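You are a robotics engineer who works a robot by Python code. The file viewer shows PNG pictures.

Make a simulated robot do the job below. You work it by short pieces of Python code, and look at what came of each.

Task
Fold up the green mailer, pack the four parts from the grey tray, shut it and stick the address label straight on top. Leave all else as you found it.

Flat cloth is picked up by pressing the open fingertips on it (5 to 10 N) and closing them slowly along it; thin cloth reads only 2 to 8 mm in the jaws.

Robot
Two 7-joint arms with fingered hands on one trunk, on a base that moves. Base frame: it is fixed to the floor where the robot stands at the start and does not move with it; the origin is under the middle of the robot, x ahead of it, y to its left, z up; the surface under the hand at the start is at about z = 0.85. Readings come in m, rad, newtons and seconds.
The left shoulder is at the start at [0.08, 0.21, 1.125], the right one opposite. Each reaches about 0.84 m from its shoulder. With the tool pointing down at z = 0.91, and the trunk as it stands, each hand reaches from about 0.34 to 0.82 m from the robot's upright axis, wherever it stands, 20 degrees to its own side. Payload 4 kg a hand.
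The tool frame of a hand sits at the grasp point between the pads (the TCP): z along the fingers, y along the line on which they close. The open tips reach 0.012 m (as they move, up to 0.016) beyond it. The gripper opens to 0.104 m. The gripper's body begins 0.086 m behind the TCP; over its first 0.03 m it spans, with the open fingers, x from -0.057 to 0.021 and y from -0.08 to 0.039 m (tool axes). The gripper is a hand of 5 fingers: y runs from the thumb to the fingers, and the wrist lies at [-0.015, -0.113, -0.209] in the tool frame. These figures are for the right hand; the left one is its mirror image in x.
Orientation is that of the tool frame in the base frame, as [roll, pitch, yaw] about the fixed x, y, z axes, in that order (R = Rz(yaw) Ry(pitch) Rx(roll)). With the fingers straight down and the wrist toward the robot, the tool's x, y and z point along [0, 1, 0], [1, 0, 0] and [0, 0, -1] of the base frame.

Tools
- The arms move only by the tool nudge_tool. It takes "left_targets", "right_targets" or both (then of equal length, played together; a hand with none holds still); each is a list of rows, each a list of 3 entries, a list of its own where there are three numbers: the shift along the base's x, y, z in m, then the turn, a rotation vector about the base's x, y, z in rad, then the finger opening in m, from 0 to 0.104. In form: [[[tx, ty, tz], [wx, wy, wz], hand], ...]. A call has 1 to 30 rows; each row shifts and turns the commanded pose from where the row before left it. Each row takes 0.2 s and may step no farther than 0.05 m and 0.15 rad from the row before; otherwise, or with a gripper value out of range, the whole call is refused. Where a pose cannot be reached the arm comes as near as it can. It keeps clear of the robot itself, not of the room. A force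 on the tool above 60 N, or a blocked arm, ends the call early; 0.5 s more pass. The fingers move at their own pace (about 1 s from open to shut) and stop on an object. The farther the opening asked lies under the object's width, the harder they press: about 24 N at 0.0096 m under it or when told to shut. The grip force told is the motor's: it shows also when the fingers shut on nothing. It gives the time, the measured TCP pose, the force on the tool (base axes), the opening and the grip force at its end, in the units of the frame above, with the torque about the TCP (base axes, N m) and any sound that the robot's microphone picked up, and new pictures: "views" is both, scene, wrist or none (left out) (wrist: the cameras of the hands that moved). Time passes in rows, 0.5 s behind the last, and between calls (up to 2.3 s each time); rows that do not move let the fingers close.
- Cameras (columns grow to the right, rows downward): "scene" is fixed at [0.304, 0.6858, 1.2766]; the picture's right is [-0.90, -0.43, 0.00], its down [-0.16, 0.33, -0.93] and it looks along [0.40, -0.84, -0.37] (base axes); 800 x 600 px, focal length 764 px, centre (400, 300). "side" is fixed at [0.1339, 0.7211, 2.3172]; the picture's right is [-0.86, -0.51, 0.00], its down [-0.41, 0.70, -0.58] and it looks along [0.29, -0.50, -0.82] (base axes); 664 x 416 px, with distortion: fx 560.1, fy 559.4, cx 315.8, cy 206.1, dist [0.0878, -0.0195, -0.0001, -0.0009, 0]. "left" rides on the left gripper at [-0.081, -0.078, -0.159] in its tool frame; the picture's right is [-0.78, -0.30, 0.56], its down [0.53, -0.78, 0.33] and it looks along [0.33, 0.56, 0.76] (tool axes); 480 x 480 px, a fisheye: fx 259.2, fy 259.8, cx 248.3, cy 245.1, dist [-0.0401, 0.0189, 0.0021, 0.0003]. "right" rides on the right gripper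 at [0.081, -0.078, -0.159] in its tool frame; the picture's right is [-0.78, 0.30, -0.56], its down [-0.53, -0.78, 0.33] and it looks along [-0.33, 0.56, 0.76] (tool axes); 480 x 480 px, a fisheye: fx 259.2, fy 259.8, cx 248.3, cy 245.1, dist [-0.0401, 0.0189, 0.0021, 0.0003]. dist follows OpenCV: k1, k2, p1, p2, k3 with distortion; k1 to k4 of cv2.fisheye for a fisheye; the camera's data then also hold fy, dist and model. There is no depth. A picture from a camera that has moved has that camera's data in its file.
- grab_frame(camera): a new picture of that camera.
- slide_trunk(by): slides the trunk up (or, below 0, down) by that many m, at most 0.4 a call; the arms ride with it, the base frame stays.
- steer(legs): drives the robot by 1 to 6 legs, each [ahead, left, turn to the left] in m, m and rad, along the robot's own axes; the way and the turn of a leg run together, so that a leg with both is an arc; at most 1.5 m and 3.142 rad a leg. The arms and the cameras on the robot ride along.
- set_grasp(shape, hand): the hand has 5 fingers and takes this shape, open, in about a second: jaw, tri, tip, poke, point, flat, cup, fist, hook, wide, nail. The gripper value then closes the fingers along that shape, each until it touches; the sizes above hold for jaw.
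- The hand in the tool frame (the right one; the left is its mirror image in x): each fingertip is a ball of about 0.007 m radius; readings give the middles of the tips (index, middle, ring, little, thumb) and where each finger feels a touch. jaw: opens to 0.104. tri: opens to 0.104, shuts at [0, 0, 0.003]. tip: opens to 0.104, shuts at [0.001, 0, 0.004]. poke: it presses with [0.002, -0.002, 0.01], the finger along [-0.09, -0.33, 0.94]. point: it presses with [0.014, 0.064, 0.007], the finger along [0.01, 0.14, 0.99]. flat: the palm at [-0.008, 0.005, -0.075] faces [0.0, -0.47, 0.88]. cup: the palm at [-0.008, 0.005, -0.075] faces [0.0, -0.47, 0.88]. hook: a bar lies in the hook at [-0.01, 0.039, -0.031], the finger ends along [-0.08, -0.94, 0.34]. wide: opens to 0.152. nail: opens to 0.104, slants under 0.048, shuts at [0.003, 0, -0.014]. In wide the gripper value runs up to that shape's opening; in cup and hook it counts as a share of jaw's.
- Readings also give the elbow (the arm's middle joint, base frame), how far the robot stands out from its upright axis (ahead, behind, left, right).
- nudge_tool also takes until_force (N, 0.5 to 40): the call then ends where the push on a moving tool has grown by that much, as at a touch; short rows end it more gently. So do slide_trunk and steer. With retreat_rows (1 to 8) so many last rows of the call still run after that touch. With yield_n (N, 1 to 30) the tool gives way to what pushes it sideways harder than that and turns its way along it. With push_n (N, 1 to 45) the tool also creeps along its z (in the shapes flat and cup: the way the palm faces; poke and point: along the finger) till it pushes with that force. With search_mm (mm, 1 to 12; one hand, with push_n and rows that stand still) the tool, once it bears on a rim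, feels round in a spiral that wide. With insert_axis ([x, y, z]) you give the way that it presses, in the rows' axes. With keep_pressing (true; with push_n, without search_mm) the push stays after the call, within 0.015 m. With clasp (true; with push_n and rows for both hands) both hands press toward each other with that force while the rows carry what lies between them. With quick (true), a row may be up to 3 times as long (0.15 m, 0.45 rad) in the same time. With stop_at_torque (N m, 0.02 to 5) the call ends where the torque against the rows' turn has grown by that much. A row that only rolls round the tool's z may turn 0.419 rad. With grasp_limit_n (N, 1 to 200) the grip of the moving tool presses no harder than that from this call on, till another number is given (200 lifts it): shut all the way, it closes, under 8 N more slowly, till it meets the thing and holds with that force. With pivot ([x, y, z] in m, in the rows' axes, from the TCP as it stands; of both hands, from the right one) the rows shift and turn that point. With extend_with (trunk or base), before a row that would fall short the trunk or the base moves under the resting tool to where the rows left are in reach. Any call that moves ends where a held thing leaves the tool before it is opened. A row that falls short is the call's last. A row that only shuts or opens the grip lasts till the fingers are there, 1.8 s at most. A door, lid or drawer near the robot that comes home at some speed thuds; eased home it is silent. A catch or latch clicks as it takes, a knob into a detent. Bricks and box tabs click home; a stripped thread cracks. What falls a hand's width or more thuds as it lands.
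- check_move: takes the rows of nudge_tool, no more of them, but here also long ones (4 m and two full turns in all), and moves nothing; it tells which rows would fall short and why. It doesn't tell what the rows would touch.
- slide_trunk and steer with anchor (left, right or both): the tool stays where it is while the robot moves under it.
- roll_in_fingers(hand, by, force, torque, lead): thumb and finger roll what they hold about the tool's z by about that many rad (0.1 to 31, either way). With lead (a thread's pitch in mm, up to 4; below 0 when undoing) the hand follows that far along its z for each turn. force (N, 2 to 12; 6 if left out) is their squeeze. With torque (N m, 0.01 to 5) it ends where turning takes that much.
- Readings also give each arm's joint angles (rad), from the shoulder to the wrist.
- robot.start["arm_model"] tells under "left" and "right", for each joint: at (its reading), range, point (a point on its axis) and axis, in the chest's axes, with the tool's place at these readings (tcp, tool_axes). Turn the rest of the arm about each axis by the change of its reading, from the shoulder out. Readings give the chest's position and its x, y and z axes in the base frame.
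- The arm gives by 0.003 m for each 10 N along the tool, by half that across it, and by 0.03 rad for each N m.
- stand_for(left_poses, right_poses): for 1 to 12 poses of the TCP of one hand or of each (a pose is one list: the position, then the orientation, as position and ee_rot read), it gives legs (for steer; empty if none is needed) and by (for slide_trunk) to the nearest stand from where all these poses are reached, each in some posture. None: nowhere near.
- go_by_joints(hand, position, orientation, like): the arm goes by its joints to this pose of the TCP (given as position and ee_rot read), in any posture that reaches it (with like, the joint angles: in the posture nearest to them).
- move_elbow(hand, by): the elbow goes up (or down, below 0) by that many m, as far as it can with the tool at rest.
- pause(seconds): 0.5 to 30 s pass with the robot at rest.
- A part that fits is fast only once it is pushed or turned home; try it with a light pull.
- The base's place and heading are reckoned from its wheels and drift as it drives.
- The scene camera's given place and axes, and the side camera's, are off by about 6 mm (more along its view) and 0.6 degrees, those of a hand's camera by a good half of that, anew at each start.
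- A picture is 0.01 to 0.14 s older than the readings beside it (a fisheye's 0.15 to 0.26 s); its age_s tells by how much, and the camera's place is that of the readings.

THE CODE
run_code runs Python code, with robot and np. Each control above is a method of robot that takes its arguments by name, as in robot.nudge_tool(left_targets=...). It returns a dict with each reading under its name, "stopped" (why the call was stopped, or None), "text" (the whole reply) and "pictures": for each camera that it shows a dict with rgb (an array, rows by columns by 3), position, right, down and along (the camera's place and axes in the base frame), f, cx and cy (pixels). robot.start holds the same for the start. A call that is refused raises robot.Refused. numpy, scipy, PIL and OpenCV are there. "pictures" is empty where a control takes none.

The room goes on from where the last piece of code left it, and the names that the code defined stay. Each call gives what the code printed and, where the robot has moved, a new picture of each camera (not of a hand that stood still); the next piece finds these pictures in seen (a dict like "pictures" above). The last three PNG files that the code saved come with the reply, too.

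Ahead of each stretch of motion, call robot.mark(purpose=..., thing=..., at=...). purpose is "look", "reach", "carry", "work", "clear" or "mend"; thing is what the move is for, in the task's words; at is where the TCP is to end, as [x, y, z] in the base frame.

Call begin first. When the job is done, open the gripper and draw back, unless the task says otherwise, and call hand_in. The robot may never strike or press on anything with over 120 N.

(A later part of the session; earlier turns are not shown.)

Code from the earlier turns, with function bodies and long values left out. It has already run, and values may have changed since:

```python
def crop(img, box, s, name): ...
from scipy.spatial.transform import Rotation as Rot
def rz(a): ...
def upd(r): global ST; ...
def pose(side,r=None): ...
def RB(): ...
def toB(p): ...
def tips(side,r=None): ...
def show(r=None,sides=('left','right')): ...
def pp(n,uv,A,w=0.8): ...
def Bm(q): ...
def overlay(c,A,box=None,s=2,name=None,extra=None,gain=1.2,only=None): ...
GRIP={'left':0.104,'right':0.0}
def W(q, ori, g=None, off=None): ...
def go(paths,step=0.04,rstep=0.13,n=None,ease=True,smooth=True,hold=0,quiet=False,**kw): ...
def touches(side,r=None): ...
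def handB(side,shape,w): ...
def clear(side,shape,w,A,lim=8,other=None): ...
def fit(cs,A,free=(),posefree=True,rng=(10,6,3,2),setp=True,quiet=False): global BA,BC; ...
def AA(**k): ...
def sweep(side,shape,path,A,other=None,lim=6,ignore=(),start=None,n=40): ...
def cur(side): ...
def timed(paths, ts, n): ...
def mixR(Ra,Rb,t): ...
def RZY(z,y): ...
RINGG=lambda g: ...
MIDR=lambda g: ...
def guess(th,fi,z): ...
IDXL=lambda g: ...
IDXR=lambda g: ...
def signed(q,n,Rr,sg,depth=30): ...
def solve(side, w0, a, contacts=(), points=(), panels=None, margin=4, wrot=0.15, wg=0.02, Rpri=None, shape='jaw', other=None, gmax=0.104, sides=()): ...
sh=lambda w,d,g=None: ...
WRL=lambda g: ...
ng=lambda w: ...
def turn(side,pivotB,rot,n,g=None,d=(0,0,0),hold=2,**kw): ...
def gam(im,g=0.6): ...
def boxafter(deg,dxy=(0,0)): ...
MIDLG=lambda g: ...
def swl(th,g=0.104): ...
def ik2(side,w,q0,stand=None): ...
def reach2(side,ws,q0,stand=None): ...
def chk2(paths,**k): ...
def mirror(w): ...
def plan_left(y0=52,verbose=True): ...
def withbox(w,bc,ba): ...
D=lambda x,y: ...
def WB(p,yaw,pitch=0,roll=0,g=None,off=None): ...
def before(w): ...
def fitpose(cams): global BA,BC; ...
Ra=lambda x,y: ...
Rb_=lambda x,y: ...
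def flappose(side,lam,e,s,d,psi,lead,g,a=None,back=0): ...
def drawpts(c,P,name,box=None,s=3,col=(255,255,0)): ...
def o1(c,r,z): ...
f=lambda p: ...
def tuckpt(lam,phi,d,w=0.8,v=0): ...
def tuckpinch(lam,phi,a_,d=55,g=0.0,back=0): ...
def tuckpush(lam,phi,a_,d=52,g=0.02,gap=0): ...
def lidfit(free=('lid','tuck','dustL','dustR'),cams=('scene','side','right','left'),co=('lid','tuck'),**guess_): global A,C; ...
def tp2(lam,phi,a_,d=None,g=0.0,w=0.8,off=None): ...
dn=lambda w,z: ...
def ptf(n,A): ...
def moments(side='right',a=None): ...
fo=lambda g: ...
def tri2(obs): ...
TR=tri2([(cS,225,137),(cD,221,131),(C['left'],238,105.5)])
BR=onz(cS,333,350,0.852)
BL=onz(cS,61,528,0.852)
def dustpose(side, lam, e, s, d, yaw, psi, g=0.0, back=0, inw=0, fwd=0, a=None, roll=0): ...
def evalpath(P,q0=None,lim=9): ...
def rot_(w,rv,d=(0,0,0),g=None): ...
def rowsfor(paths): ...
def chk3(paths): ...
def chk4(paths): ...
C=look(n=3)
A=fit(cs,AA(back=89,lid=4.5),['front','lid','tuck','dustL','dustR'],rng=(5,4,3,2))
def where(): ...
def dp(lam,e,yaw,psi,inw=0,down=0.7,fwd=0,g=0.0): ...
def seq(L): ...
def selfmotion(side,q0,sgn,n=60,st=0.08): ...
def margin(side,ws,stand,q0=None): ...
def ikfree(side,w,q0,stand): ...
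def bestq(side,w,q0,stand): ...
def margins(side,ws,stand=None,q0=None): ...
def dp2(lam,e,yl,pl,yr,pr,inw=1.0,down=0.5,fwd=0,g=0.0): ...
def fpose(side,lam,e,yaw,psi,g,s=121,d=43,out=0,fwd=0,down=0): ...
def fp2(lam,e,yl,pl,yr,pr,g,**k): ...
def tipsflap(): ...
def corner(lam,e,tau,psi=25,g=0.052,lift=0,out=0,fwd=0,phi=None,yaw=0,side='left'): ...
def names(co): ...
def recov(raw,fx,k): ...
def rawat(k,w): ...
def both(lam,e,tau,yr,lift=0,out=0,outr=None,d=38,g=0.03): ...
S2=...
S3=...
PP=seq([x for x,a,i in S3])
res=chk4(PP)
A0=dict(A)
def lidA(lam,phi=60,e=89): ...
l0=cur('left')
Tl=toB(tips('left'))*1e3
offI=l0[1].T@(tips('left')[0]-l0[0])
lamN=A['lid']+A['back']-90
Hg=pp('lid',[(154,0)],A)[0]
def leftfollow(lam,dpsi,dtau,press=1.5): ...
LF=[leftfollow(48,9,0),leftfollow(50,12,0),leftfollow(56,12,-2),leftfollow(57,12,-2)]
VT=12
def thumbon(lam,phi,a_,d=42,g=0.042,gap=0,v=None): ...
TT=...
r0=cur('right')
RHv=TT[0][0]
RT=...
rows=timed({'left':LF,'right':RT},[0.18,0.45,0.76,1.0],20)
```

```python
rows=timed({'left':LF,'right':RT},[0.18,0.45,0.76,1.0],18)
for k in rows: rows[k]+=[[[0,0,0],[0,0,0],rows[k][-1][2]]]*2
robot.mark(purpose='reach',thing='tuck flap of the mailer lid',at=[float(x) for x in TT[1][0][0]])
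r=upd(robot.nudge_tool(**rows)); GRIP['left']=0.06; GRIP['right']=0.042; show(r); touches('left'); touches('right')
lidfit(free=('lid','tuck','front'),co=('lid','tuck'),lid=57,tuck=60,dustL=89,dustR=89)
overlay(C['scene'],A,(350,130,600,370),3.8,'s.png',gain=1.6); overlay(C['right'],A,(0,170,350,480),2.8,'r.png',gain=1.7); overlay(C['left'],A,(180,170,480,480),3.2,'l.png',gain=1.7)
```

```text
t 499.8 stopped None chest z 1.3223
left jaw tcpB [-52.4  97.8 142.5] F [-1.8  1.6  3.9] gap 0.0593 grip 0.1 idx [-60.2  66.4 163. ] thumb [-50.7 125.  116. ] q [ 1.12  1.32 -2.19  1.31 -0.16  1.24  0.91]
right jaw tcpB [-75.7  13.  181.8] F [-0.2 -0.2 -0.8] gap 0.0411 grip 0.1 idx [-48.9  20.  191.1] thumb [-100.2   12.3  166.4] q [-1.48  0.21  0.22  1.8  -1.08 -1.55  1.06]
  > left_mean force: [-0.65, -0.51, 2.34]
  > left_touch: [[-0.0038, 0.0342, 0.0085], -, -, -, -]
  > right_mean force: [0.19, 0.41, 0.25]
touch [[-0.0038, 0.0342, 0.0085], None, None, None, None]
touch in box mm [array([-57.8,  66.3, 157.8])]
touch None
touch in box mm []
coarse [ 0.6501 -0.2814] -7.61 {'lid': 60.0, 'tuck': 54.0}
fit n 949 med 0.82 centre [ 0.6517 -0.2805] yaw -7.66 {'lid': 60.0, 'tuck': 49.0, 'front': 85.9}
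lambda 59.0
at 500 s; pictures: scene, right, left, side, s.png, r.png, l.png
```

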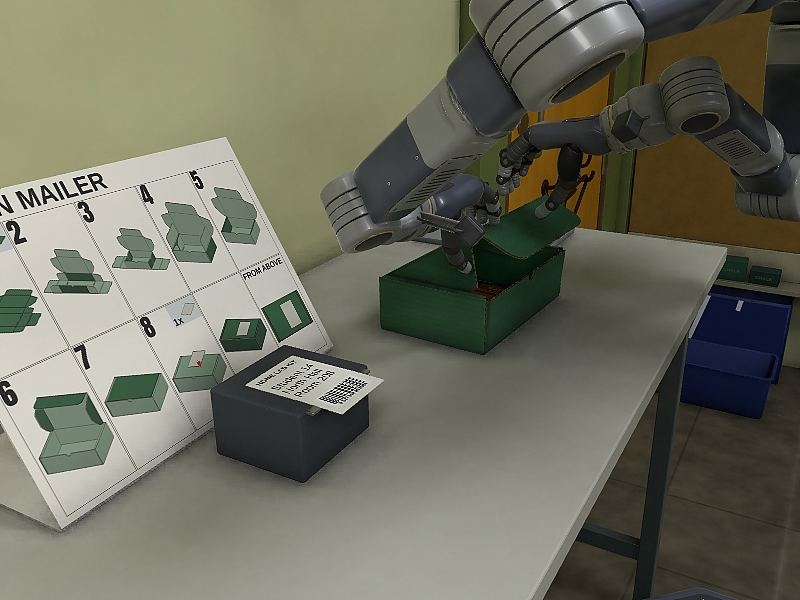

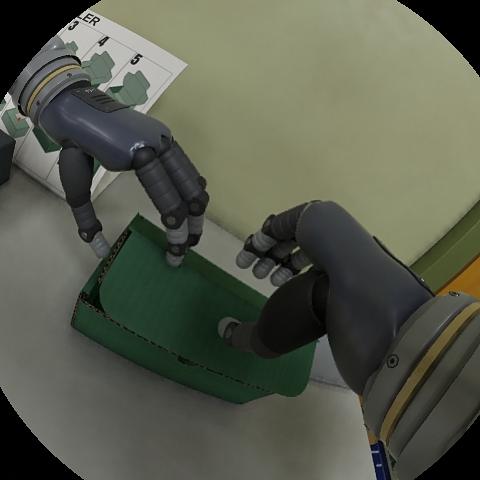

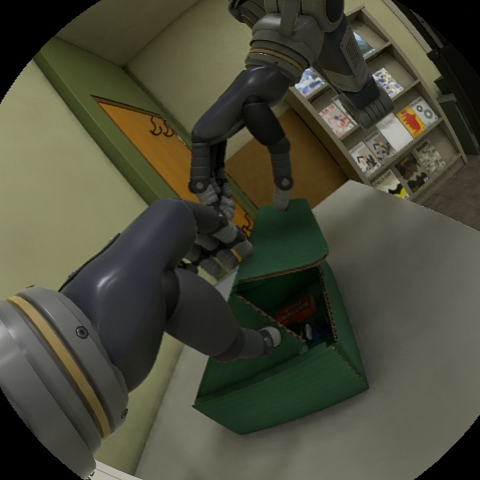

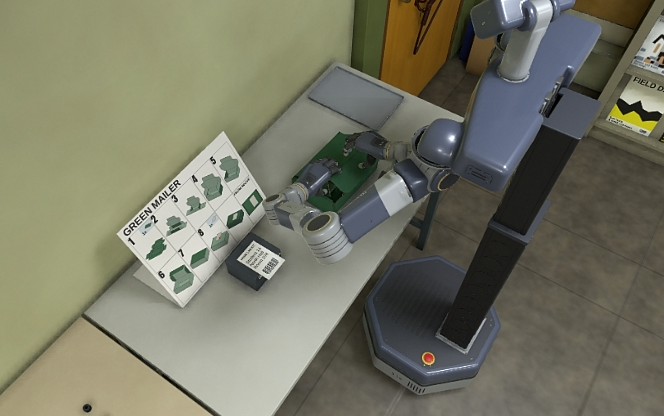

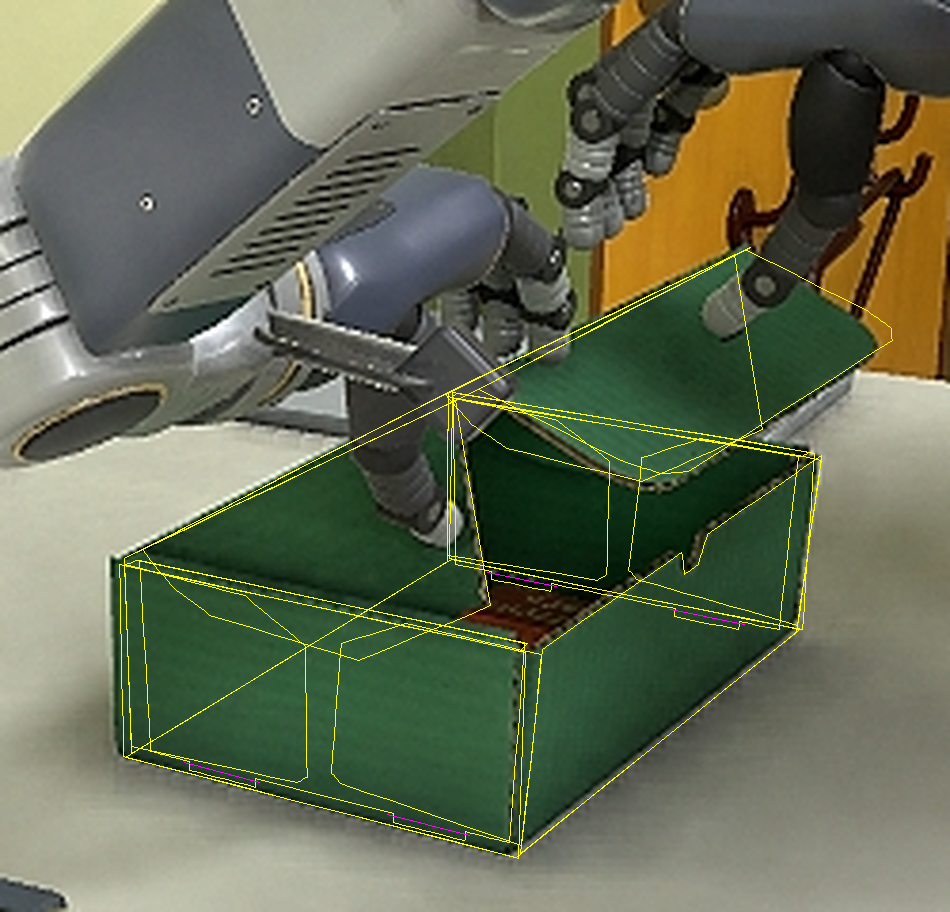

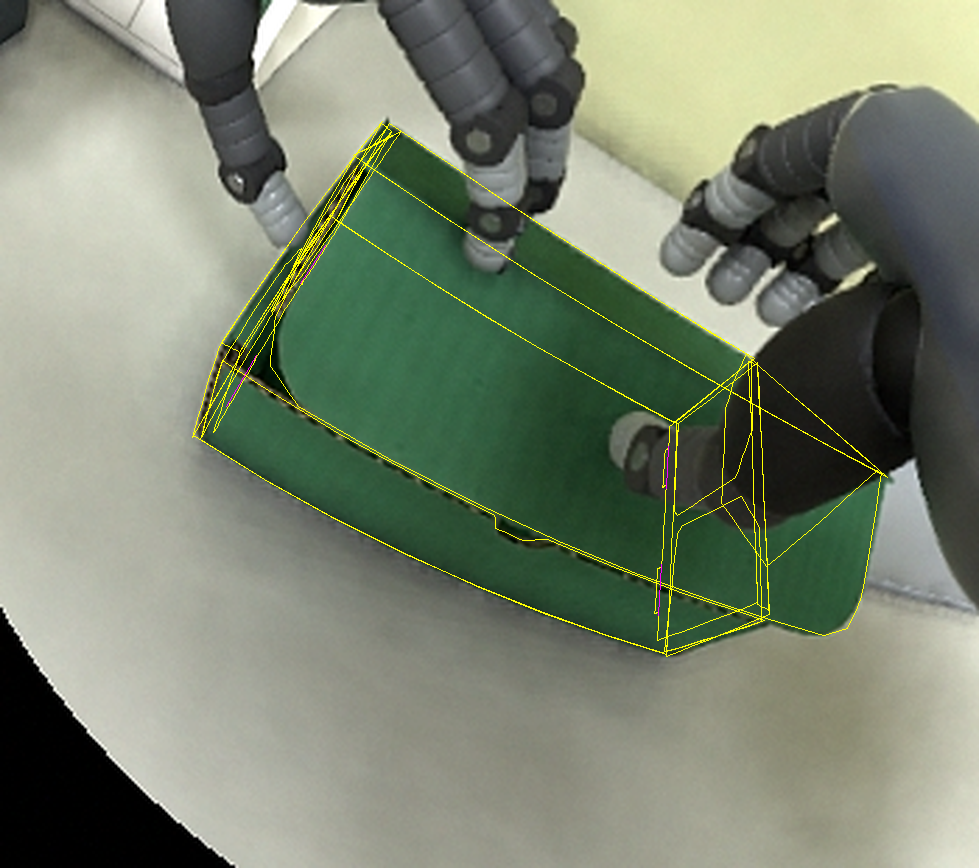

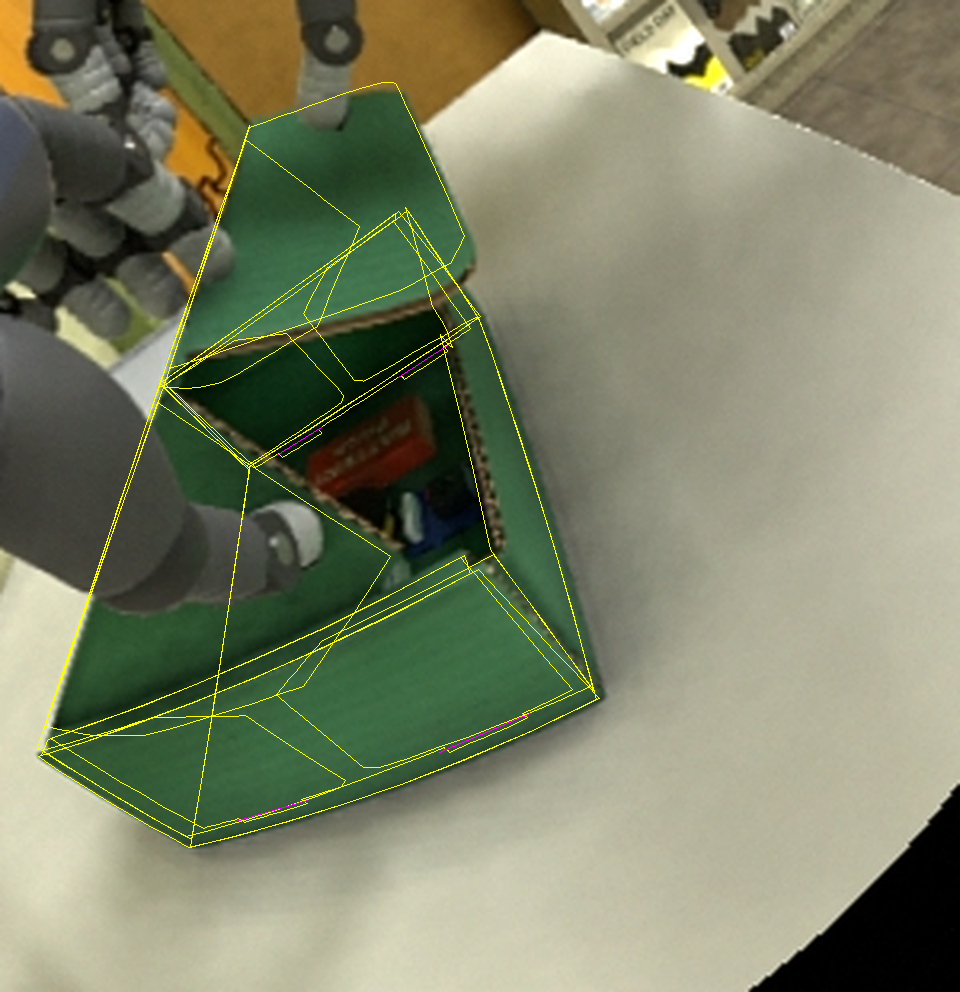

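```python
A0=dict(A)
TT=[thumbon(57,56,63,d=44,gap=2),thumbon(57,72,61,d=45),thumbon(57,90,59,d=45),thumbon(57,108,57,d=45,g=0.044)]
for w,a in TT: print(np.round(toB(w[0])*1e3),clear('right','jaw',w,a,6))
robot.mark(purpose='work',thing='tuck flap and lid of the mailer (tuck it in, shut the lid)',at=[float(x) for x in Bm((-75,VT,85))])
r=go({'right':[w for w,a in TT]},n=10,hold=2); show(r,['left']); touches('right'); touches('left')
lidfit(free=('lid','tuck','front'),co=('lid','tuck'),lid=58,tuck=105)
print('tuck tip',np.round(pp('tuck',[(379,0)],A,0)[0],1),'wall top',np.round(pp('front',[(-154,50)],A,1.6)[0],1))
overlay(C['scene'],A,(350,130,600,370),3.8,'s.png',gain=1.6); overlay(C['right'],A,(0,170,350,480),2.8,'r.png',gain=1.7); overlay(C['left'],A,(180,170,480,480),3.2,'l.png',gain=1.7)
```

```text
[-71.  12. 168.] tuck:th2 2;
[-67.  12. 155.] tuck:th2 0; lid:mid1 1; lid:idx1 1; tuck:mid1 2; tuck:idx1 2; tuck:ring1 3; lid:ring1 3;
[-59.  12. 144.] lid:mid1 -3; lid:idx1 -3; lid:ring1 -0; tuck:th2 0; tuck:lit1 6; lid:lit1 6;
[-47.  12. 137.] lid:mid1 -1; lid:idx1 -1; tuck:th2 0; lid:ring1 2;
t 502.3 stopped None chest z 1.3222
right jaw tcpB [-47.3  13.  136.7] F [-1.9 -1.2  2.1] gap 0.044 grip 0.0 idx [-21.4  18.7 148.9] thumb [-71.9  13.3 117.3] q [-1.44  0.13  0.21  1.65 -1.18 -1.37  1.28]
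  > left_mean force: [0.13, -0.34, 0.24]
  > right_mean force: [-1.49, -0.05, 1.96]
  > right_touch: [-, -, -, -, [-0.0022, -0.031, 0.0103]]
t 502.3 stopped None chest z 1.3222
left jaw tcpB [-53.2  97.6 140.3] F [-0.5  0.3  0.4] gap 0.0595 grip 0.2 idx [-60.8  66.  160.7] thumb [-51.6 124.9 113.9] q [ 1.12  1.32 -2.19  1.31 -0.16  1.24  0.91]
  > left_mean force: [0.13, -0.34, 0.24]
  > right_mean force: [-1.49, -0.05, 1.96]
  > right_touch: [-, -, -, -, [-0.0022, -0.031, 0.0103]]
touch [None, None, None, None, [-0.0022, -0.031, 0.0103]]
touch in box mm [array([-67.8,  10.8, 111.3])]
touch None
touch in box mm []
coarse [ 0.6517 -0.2805] -7.66 {'lid': 58.0, 'tuck': 99.0}
fit n 759 med 0.78 centre [ 0.6686 -0.2827] yaw -9.15 {'lid': 62.6, 'tuck': 80.4, 'front': 98.8}
lambda 61.6
tuck tip [-99.8   0.   95. ] wall top [-66.8  50.   74.8]
at 503 s; pictures: scene, right, side, s.png, r.png, l.png
```

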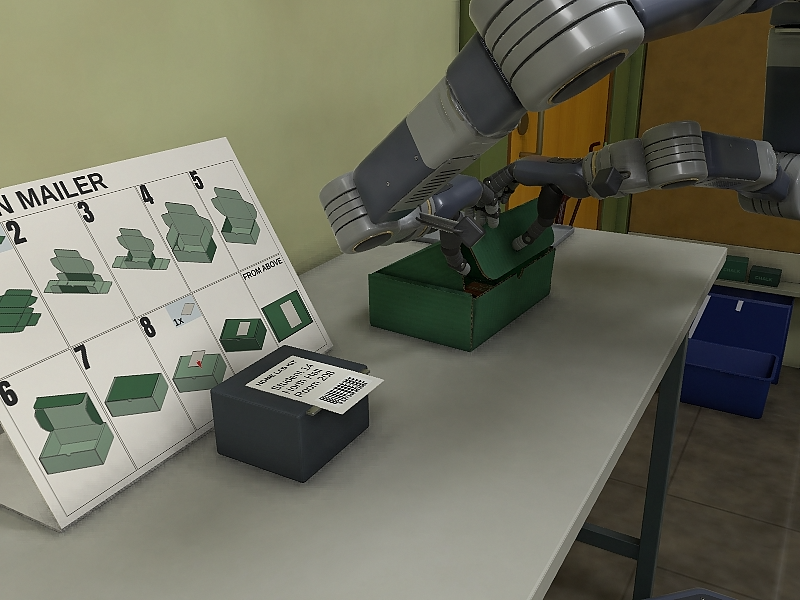

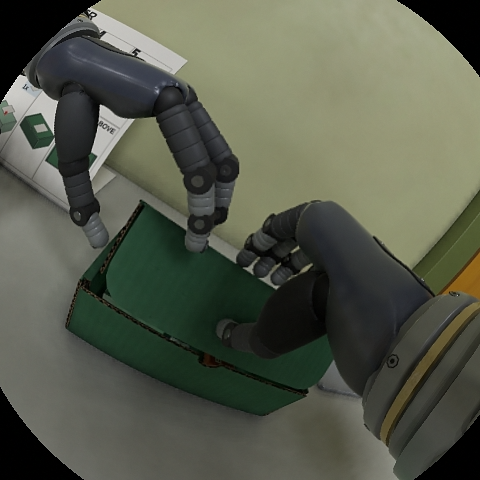

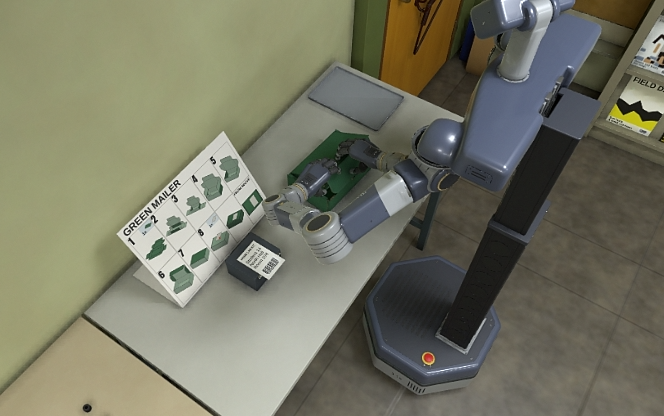

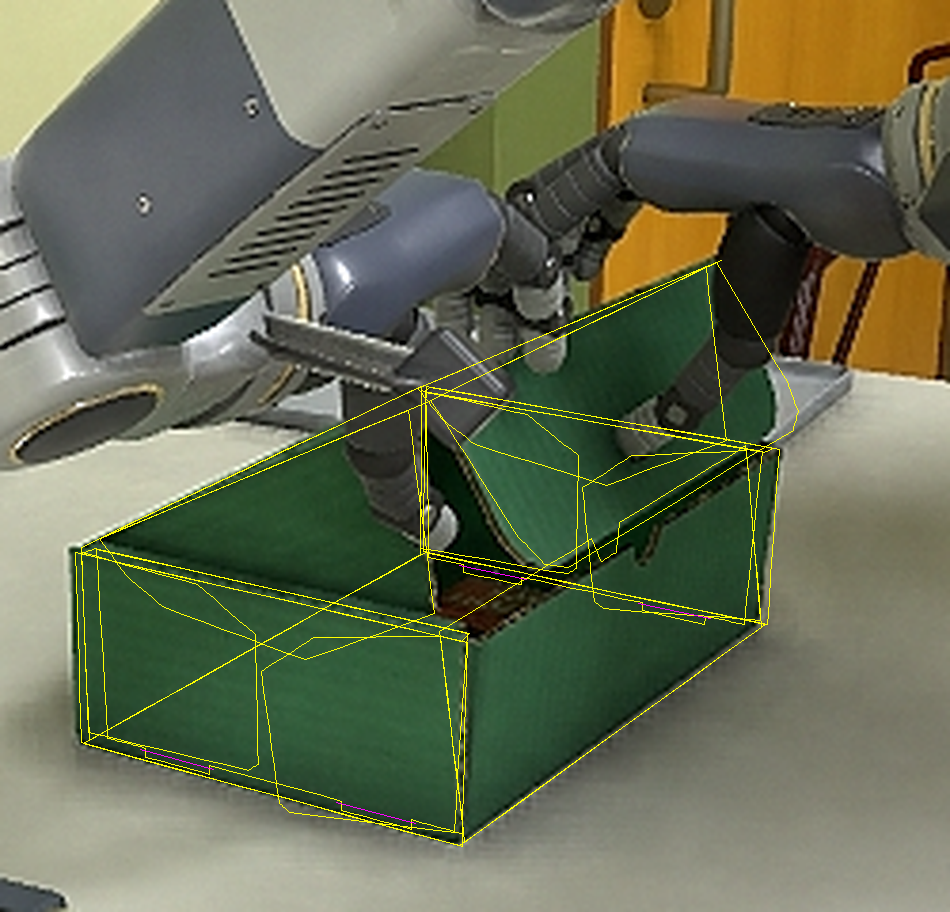

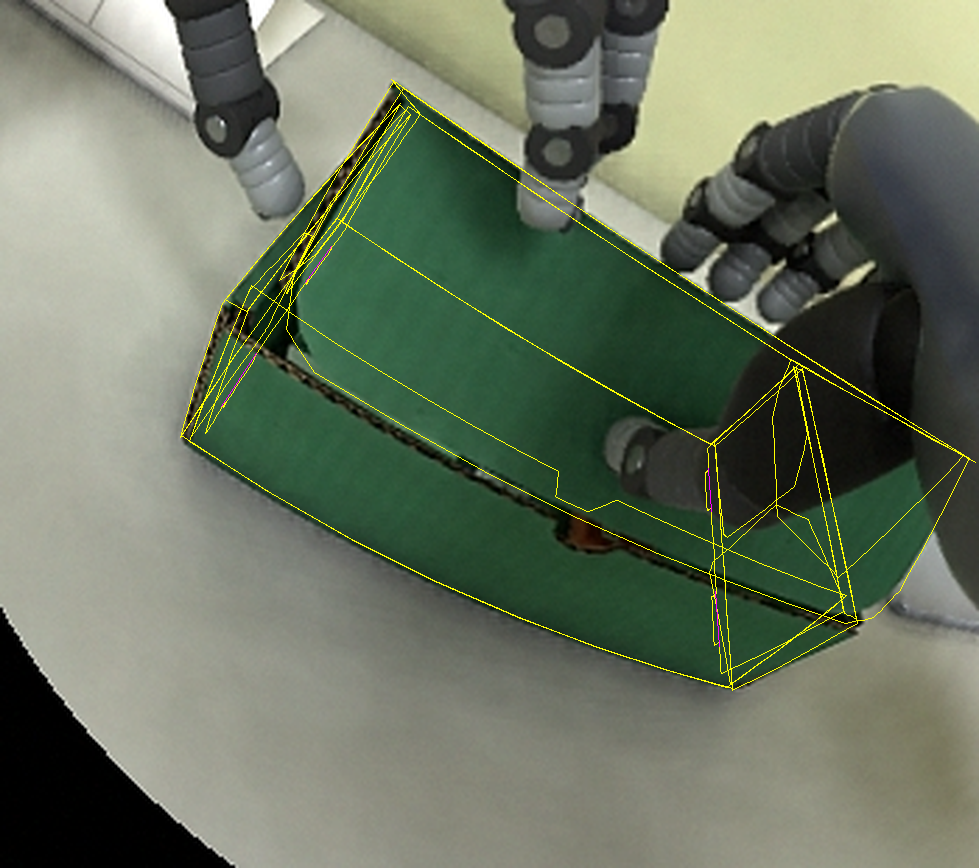

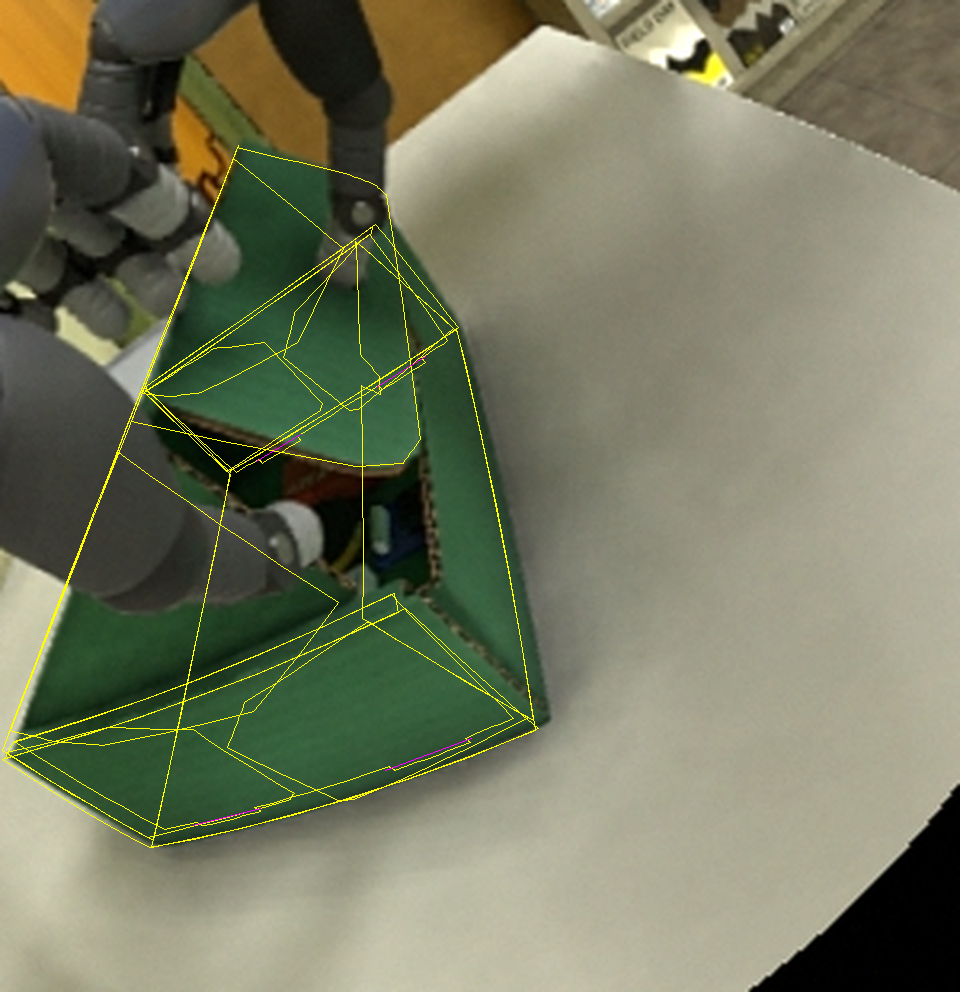

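```python
cs=[C[k] for k in ('scene','side','right','left')]
A=fit(cs,AA(front=85.8,lid=62,tuck=85),['lid','tuck'],rng=(4,3,2)); A0=dict(A)
print('lam',A['lid']+A['back']-90,'tip',np.round(pp('tuck',[(379,0)],A,0)[0],1))
T=toB(tips('right'))*1e3; print(np.round(T,1)); Rp,tp=ptf('tuck',A); print('thumb in tuck',np.round((T[4]-tp)@Rp-[309,0,0],1))
VT=float(T[4][1]); yawR=np.degrees(np.arctan2(*( (RB().T@pose('right')[1][:,0])[[0,1]]*[-1,1]))); print('hand yaw in box',yawR)
def fork(lam,phi,d,s,pf=0,gt=0,v=None):
    a=lidA(lam,phi); v=VT if v is None else v
    th=pp('tuck',[(309+d,v)],a,-7.8-gt)[0]; fi=pp('lid',[(154+s,v)],a,-7.3+pf)[0]; y=fi-th; sep=np.linalg.norm(y); a_=np.degrees(np.arctan2(y[0],y[2])); g=(sep-14.4)*1e-3
    return W(th,(0,90-a_,0),g,np.array([0,-sep/2e3,0.0036])),a,round(a_,1)
FK=[fork(59,85,50,98,-1),fork(56.5,94,49,95,1),fork(56,108,46,93,2.5)]
for w,a,a_ in FK: print(np.round(toB(w[0])*1e3),round(w[2],3),a_,clear('right','jaw',w,a,14))
overlay(C['scene'],A,(350,170,600,370),3.8,'s.png',gain=1.6); overlay(C['right'],A,(0,170,350,480),2.8,'r.png',gain=1.7)
```

```text
fit n 802 med 0.85 centre [ 0.6683 -0.2828] yaw -9.35 {'lid': 62.6, 'tuck': 80.5}
lam 61.562645689540574 tip [-99.6   0.   94.9]
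[[-38.7  17.7 148.9]
 [-37.3   0.6 148.9]
 [-38.7 -16.3 151.7]
 [-43.9 -31.1 162.6]
 [-89.   10.8 117.3]]
thumb in tuck [45.8 10.8 -5.4]
hand yaw in box 2.0860681262390894
[-45.  11. 131.] 0.077 81.2 lid:mid1 0; lid:idx1 1; tuck:th2 1; lid:ring1 4; tuck:th1 11;
[-38.  11. 132.] 0.072 82.5 lid:mid1 -2; lid:idx1 -1; tuck:th2 1; lid:ring1 2; tuck:th1 9; lid:lit1 14;
[-32.  11. 130.] 0.062 81.1 lid:mid1 -3; lid:idx1 -3; lid:ring1 0; tuck:th2 1; tuck:th1 7; lid:lit1 12; lid:th0 13; tuck:th0 13;
at 503 s; pictures: s.png, r.png
```

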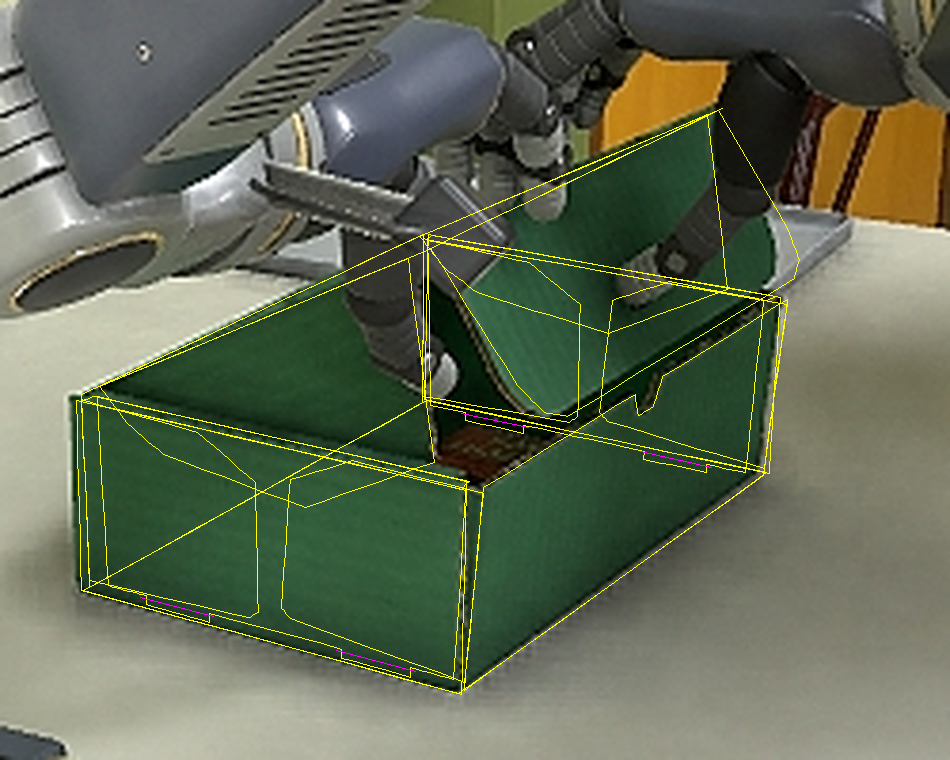

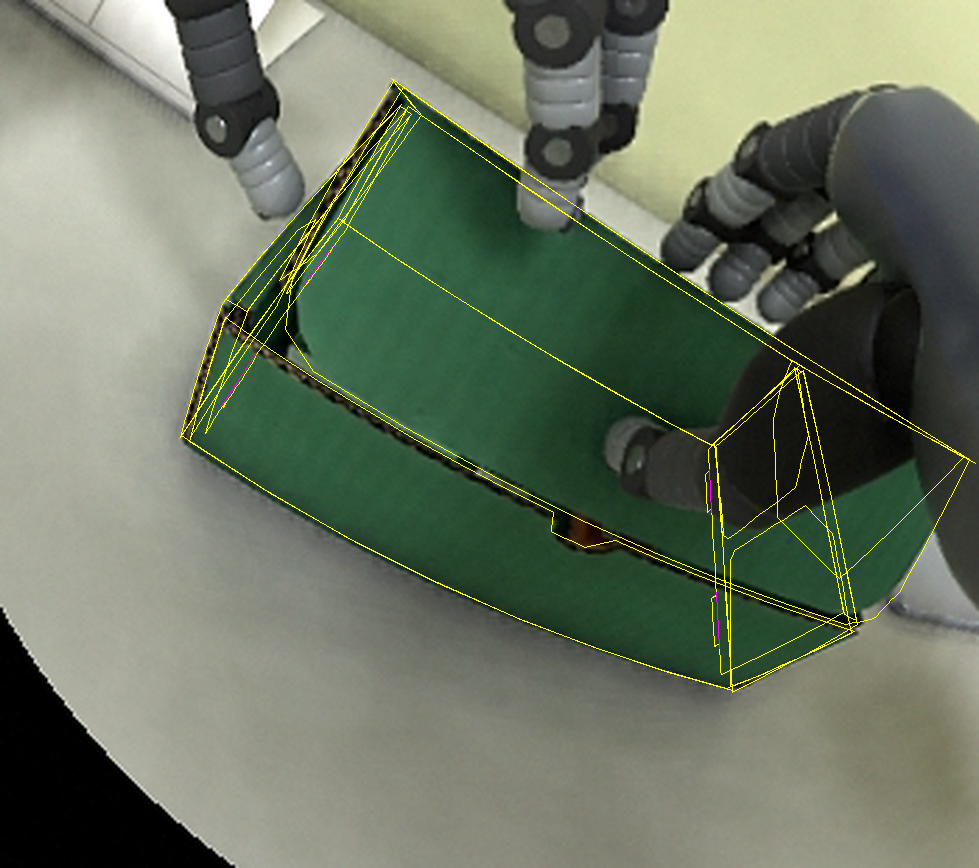

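```python
FK=[fork(60,86,47,97,-3),fork(57.5,94,47,95,1),fork(56,108,45,93,2.5)]
for w,a,a_ in FK: print(np.round(toB(w[0])*1e3),round(w[2],4),a_)
l0=cur('left'); LUP=sh(l0,(-8,22,24))
res=chk4({'right':[w for w,a,_ in FK],'left':[LUP]*3}); print(res)
if 'every' in res[0]:
    r=go({'right':[FK[0][0]],'left':[LUP]},n=6,ease=False,quiet=True); show(r,['right'])
    r=go({'right':[FK[1][0],FK[2][0]]},n=4,ease=False,hold=3); touches('right')
    lidfit(free=('lid','tuck'),co=('lid','tuck'),lid=58,tuck=104)
    print('tuck tip',np.round(pp('tuck',[(379,0)],A,0)[0],1),'wall top',np.round(pp('front',[(-154,50)],A,1.6)[0],1)); print(np.round(toB(tips('right'))*1e3,1))
    overlay(C['scene'],A,(350,150,600,370),3.8,'s.png',gain=1.6); overlay(C['right'],A,(0,170,350,480),2.8,'r.png',gain=1.7); crop(np.clip(C['left']['rgb']*1.7,0,255).astype(np.uint8),(180,170,480,480),3.2,'l.png')
```

```text
[-43.  11. 130.] 0.076 80.6
[-39.  11. 131.] 0.0707 82.6
[-32.  11. 131.] 0.0616 81.8
['every row is in reach']
t 504.3 stopped None chest z 1.3216
right jaw tcpB [-42.6   9.3 130.1] F [-0.9 -0.6  0.7] gap 0.0786 grip 0.1 idx [  2.   15.2 133.6] thumb [-92.4   9.7 119. ] q [-1.33  0.34  0.4   1.66 -0.8  -1.47  0.88]
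  > right_touch: [-, -, -, -, [-0.0002, -0.0471, 0.007]]
t 506.1 stopped None chest z 1.3216
right jaw tcpB [-32.1  11.4 131.3] F [-0.5  1.3  1.6] gap 0.0684 grip 5.0 idx [  8.7  17.5 133.4] thumb [-71.4  11.8 121.2] q [-1.3   0.38  0.41  1.64 -0.78 -1.46  0.84]
  > left_mean force: [0.13, -0.21, -0.19]
  > right_mean force: [0.03, 0.9, 1.76]
  > right_touch: [[0.0063, 0.0361, 0.0092], [-0.0086, 0.0401, 0.0123], -, -, [-0.0001, -0.037, 0.0075]]
touch [[0.0063, 0.0361, 0.0092], [-0.0086, 0.0401, 0.0123], None, None, [-0.0001, -0.037, 0.0075]]
touch in box mm [array([  5. ,  17.7, 127.5]), array([  9.3,   2.7, 125.1]), array([-67.6,  11.3, 118.4])]
coarse [ 0.6683 -0.2828] -9.35 {'lid': 58.0, 'tuck': 98.0}
fit n 894 med 1.03 centre [ 0.687 -0.285] yaw -10.6 {'lid': 62.0, 'tuck': 75.7}
lambda 61.0
tuck tip [-103.9    0.   100.5] wall top [-83.7  50.   75.7]
[[-10.4  16.4 133.4]
 [-10.3  -0.9 133.7]
 [-15.3 -17.4 136.2]
 [-15.5 -32.6 149.3]
 [-90.5   9.  121.2]]
at 506 s; pictures: scene, right, left, side, s.png, r.png, l.png
```

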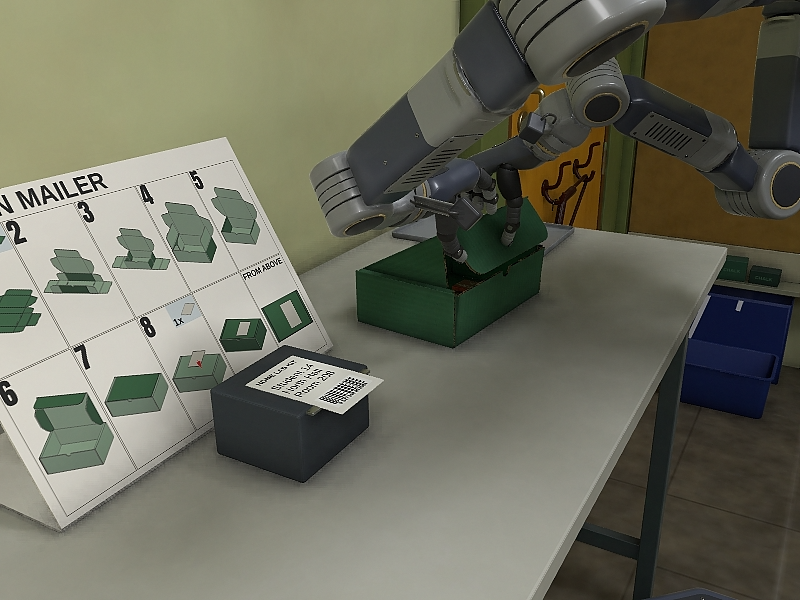

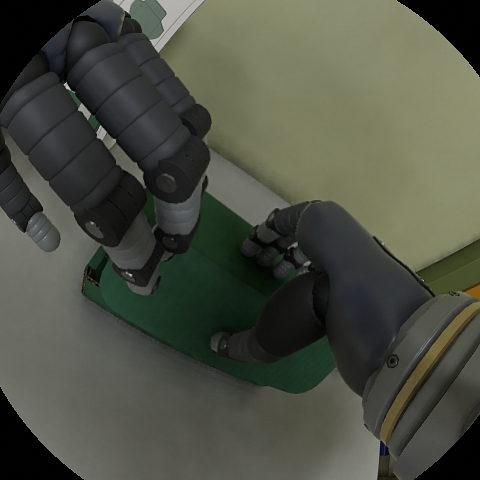

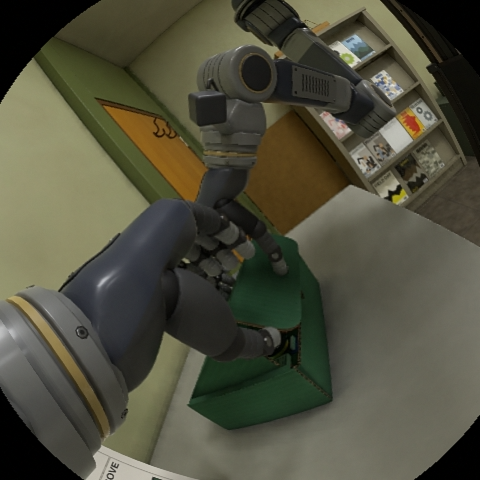

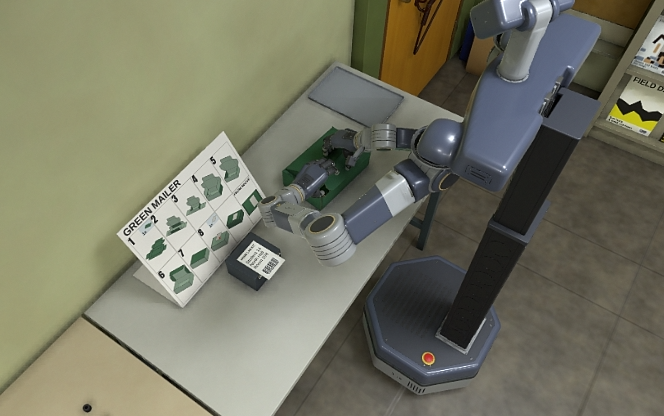

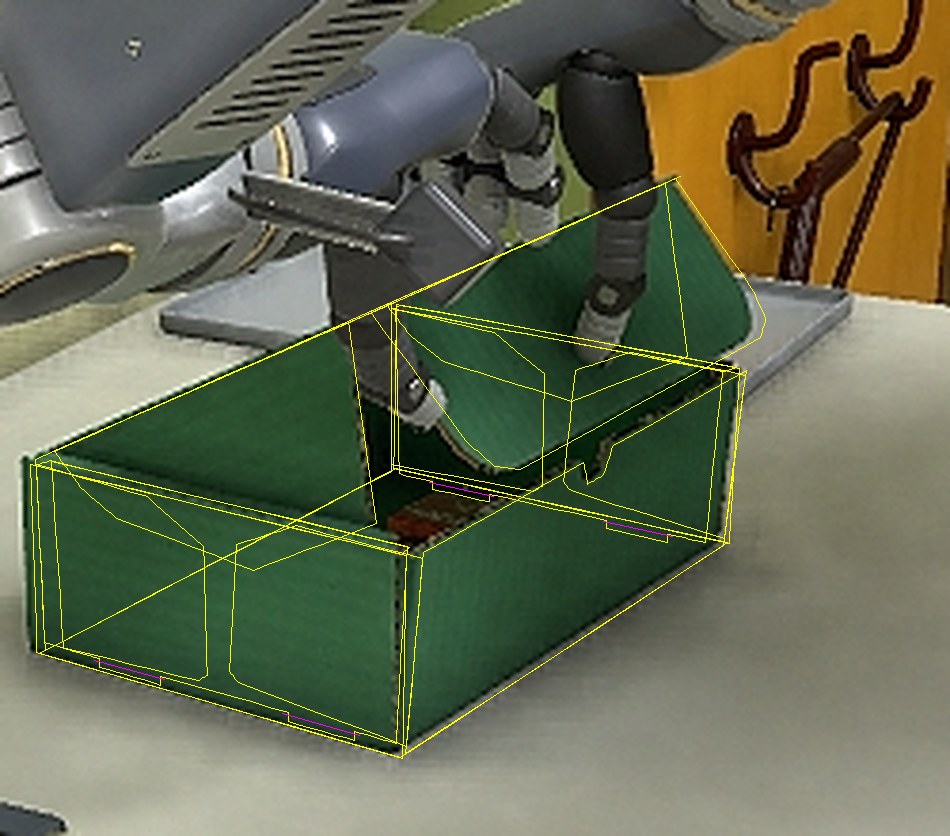

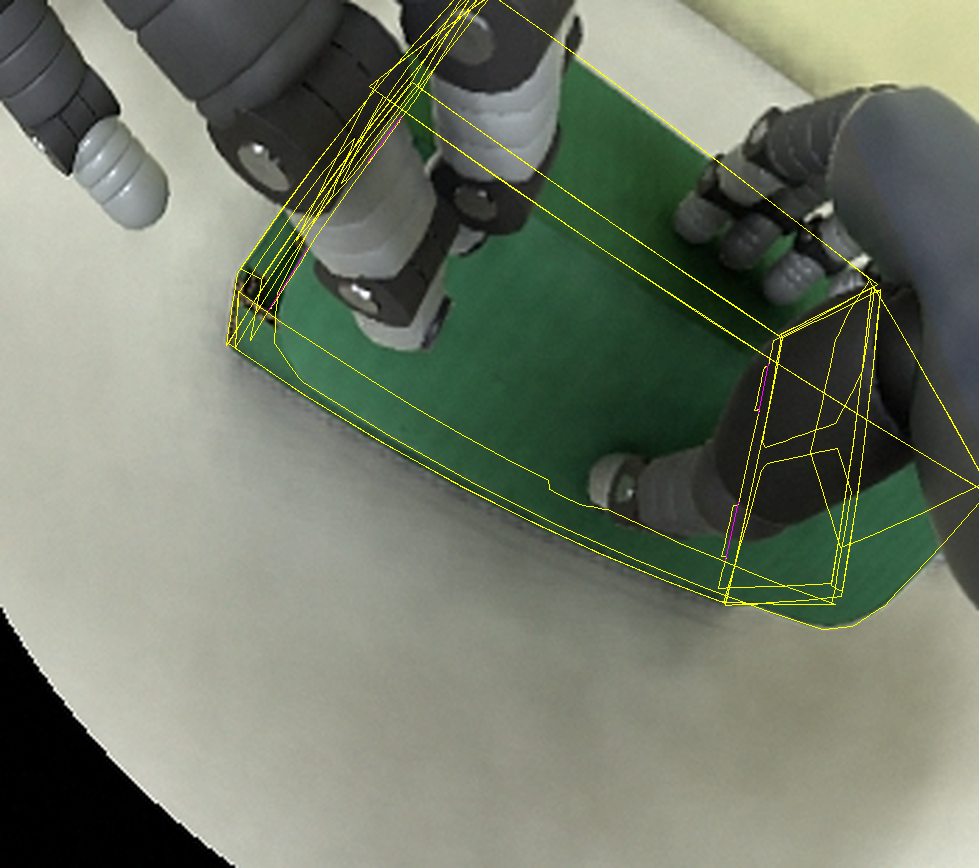

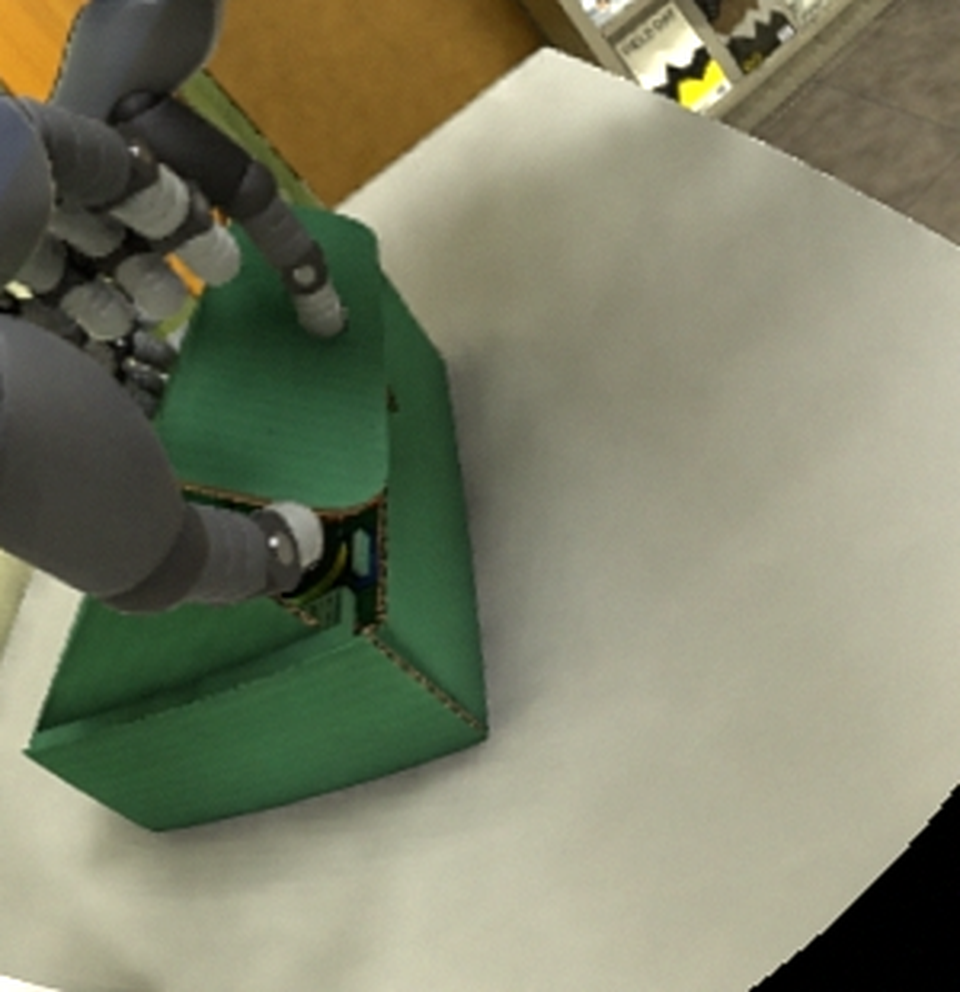

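```python
A.update(tuck=78); A0=dict(A)
SN=np.cross(TR-BR,BL-BR); SN/=np.linalg.norm(SN); SN*=-np.sign(SN[0]); SE1=(BL-BR)/np.linalg.norm(BL-BR); SE2=np.cross(SN,SE1); SE2*=np.sign(SE2[2]); SH=(TR-BR)@SE2
def standgap(side,shape,w):
    Xw,X,Rr,Nn=handB(side,shape,w); l=np.c_[(Xw-BR)@SE1,(Xw-BR)@SE2,(Xw-BR)@SN]; d=np.linalg.norm(l-np.c_[np.clip(l[:,0],-0.005,0.41),np.clip(l[:,1],0,SH),np.zeros(len(l))],axis=1)*1e3-Rr
    return round(float(d.min())),Nn[int(d.argmin())],'wall',round(float((0.945-Xw[:,0]-Rr*1e-3).min()*1e3))
def backpose(q,psi,tau,g,yaw=0):
    ps=np.radians(psi); Rr=rz(yaw)@Rot.from_rotvec([0,np.radians(tau),0]).as_matrix()
    return W(q,RZY(Rr@np.array([0,-np.cos(ps),-np.sin(ps)]),Rr@np.array([0,-np.sin(ps),np.cos(ps)])),g)
l0=cur('left'); print(np.round(toB(l0[0])*1e3),np.round(l0[1].T@RB(),2))
BP=[backpose((-25,140,168),60,-3,0.064),backpose((80,112,135),72,2,0.07),backpose((106,50,95),82,4,0.07),backpose((102,22,63),86,4,0.07,yaw=-3.5)]
rr=('right','jaw',cur('right'))
print('now',clear('left','jaw',l0,A,15,other=rr))
for w in BP: print(standgap('left','jaw',w),clear('left','jaw',w,A,20,other=rr))
sweep('left','jaw',BP,A,other=rr,lim=20)
w=sh(BP[-1],(-36,0,0)); print('pushed',clear('left','jaw',w,{**A},-50,other=rr))
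Xw,X,Rr,Nn=handB('left','jaw',BP[-1]); 
for nm in ('idx0','idx1','th0','th1','th2','palm'):
    m=(np.array(Nn)==nm)&(X[:,2]<80); print(nm, np.round((X[m,0]-Rr[m]).min(),1) if m.any() else None)
print(margins('left',BP+[w])); print(chk2({'left':BP+[w]}))
```

```text
[-100.  115.  163.] [[ 1.    0.03  0.04]
 [-0.01 -0.77  0.64]
 [ 0.05 -0.64 -0.77]]
now other:idx0/cam 40;
(135, 'th2', 'wall', 168) 
(45, 'flange', 'wall', 64) 
(39, 'flange', 'wall', 48) lid:th2 19; back:th2 19;
(55, 'flange', 'wall', 52) back:idx1 5; lid:idx1 6; lid:th1 14; back:th1 14; back:th2 15; lid:th2 16;
sweep left [('back:idx1', (5.0, 1.0)), ('lid:idx1', (6.0, 1.0)), ('lid:th1', (14.0, 1.0)), ('back:th1', (14.0, 1.0)), ('back:th2', (15.0, 1.0)), ('lid:th2', (16.0, 0.97))]
pushed 
idx0 None
idx1 85.9
th0 None
th1 95.1
th2 96.2
palm None
([0.63, 0.51, 0.37, 0.28, 0.64], [0.3, 1.3, -1.9, 0.7, -0.8, 1.2, 1.5])
(11, 1, 'every row is in reach')
at 506 s; pictures: scene, side
```

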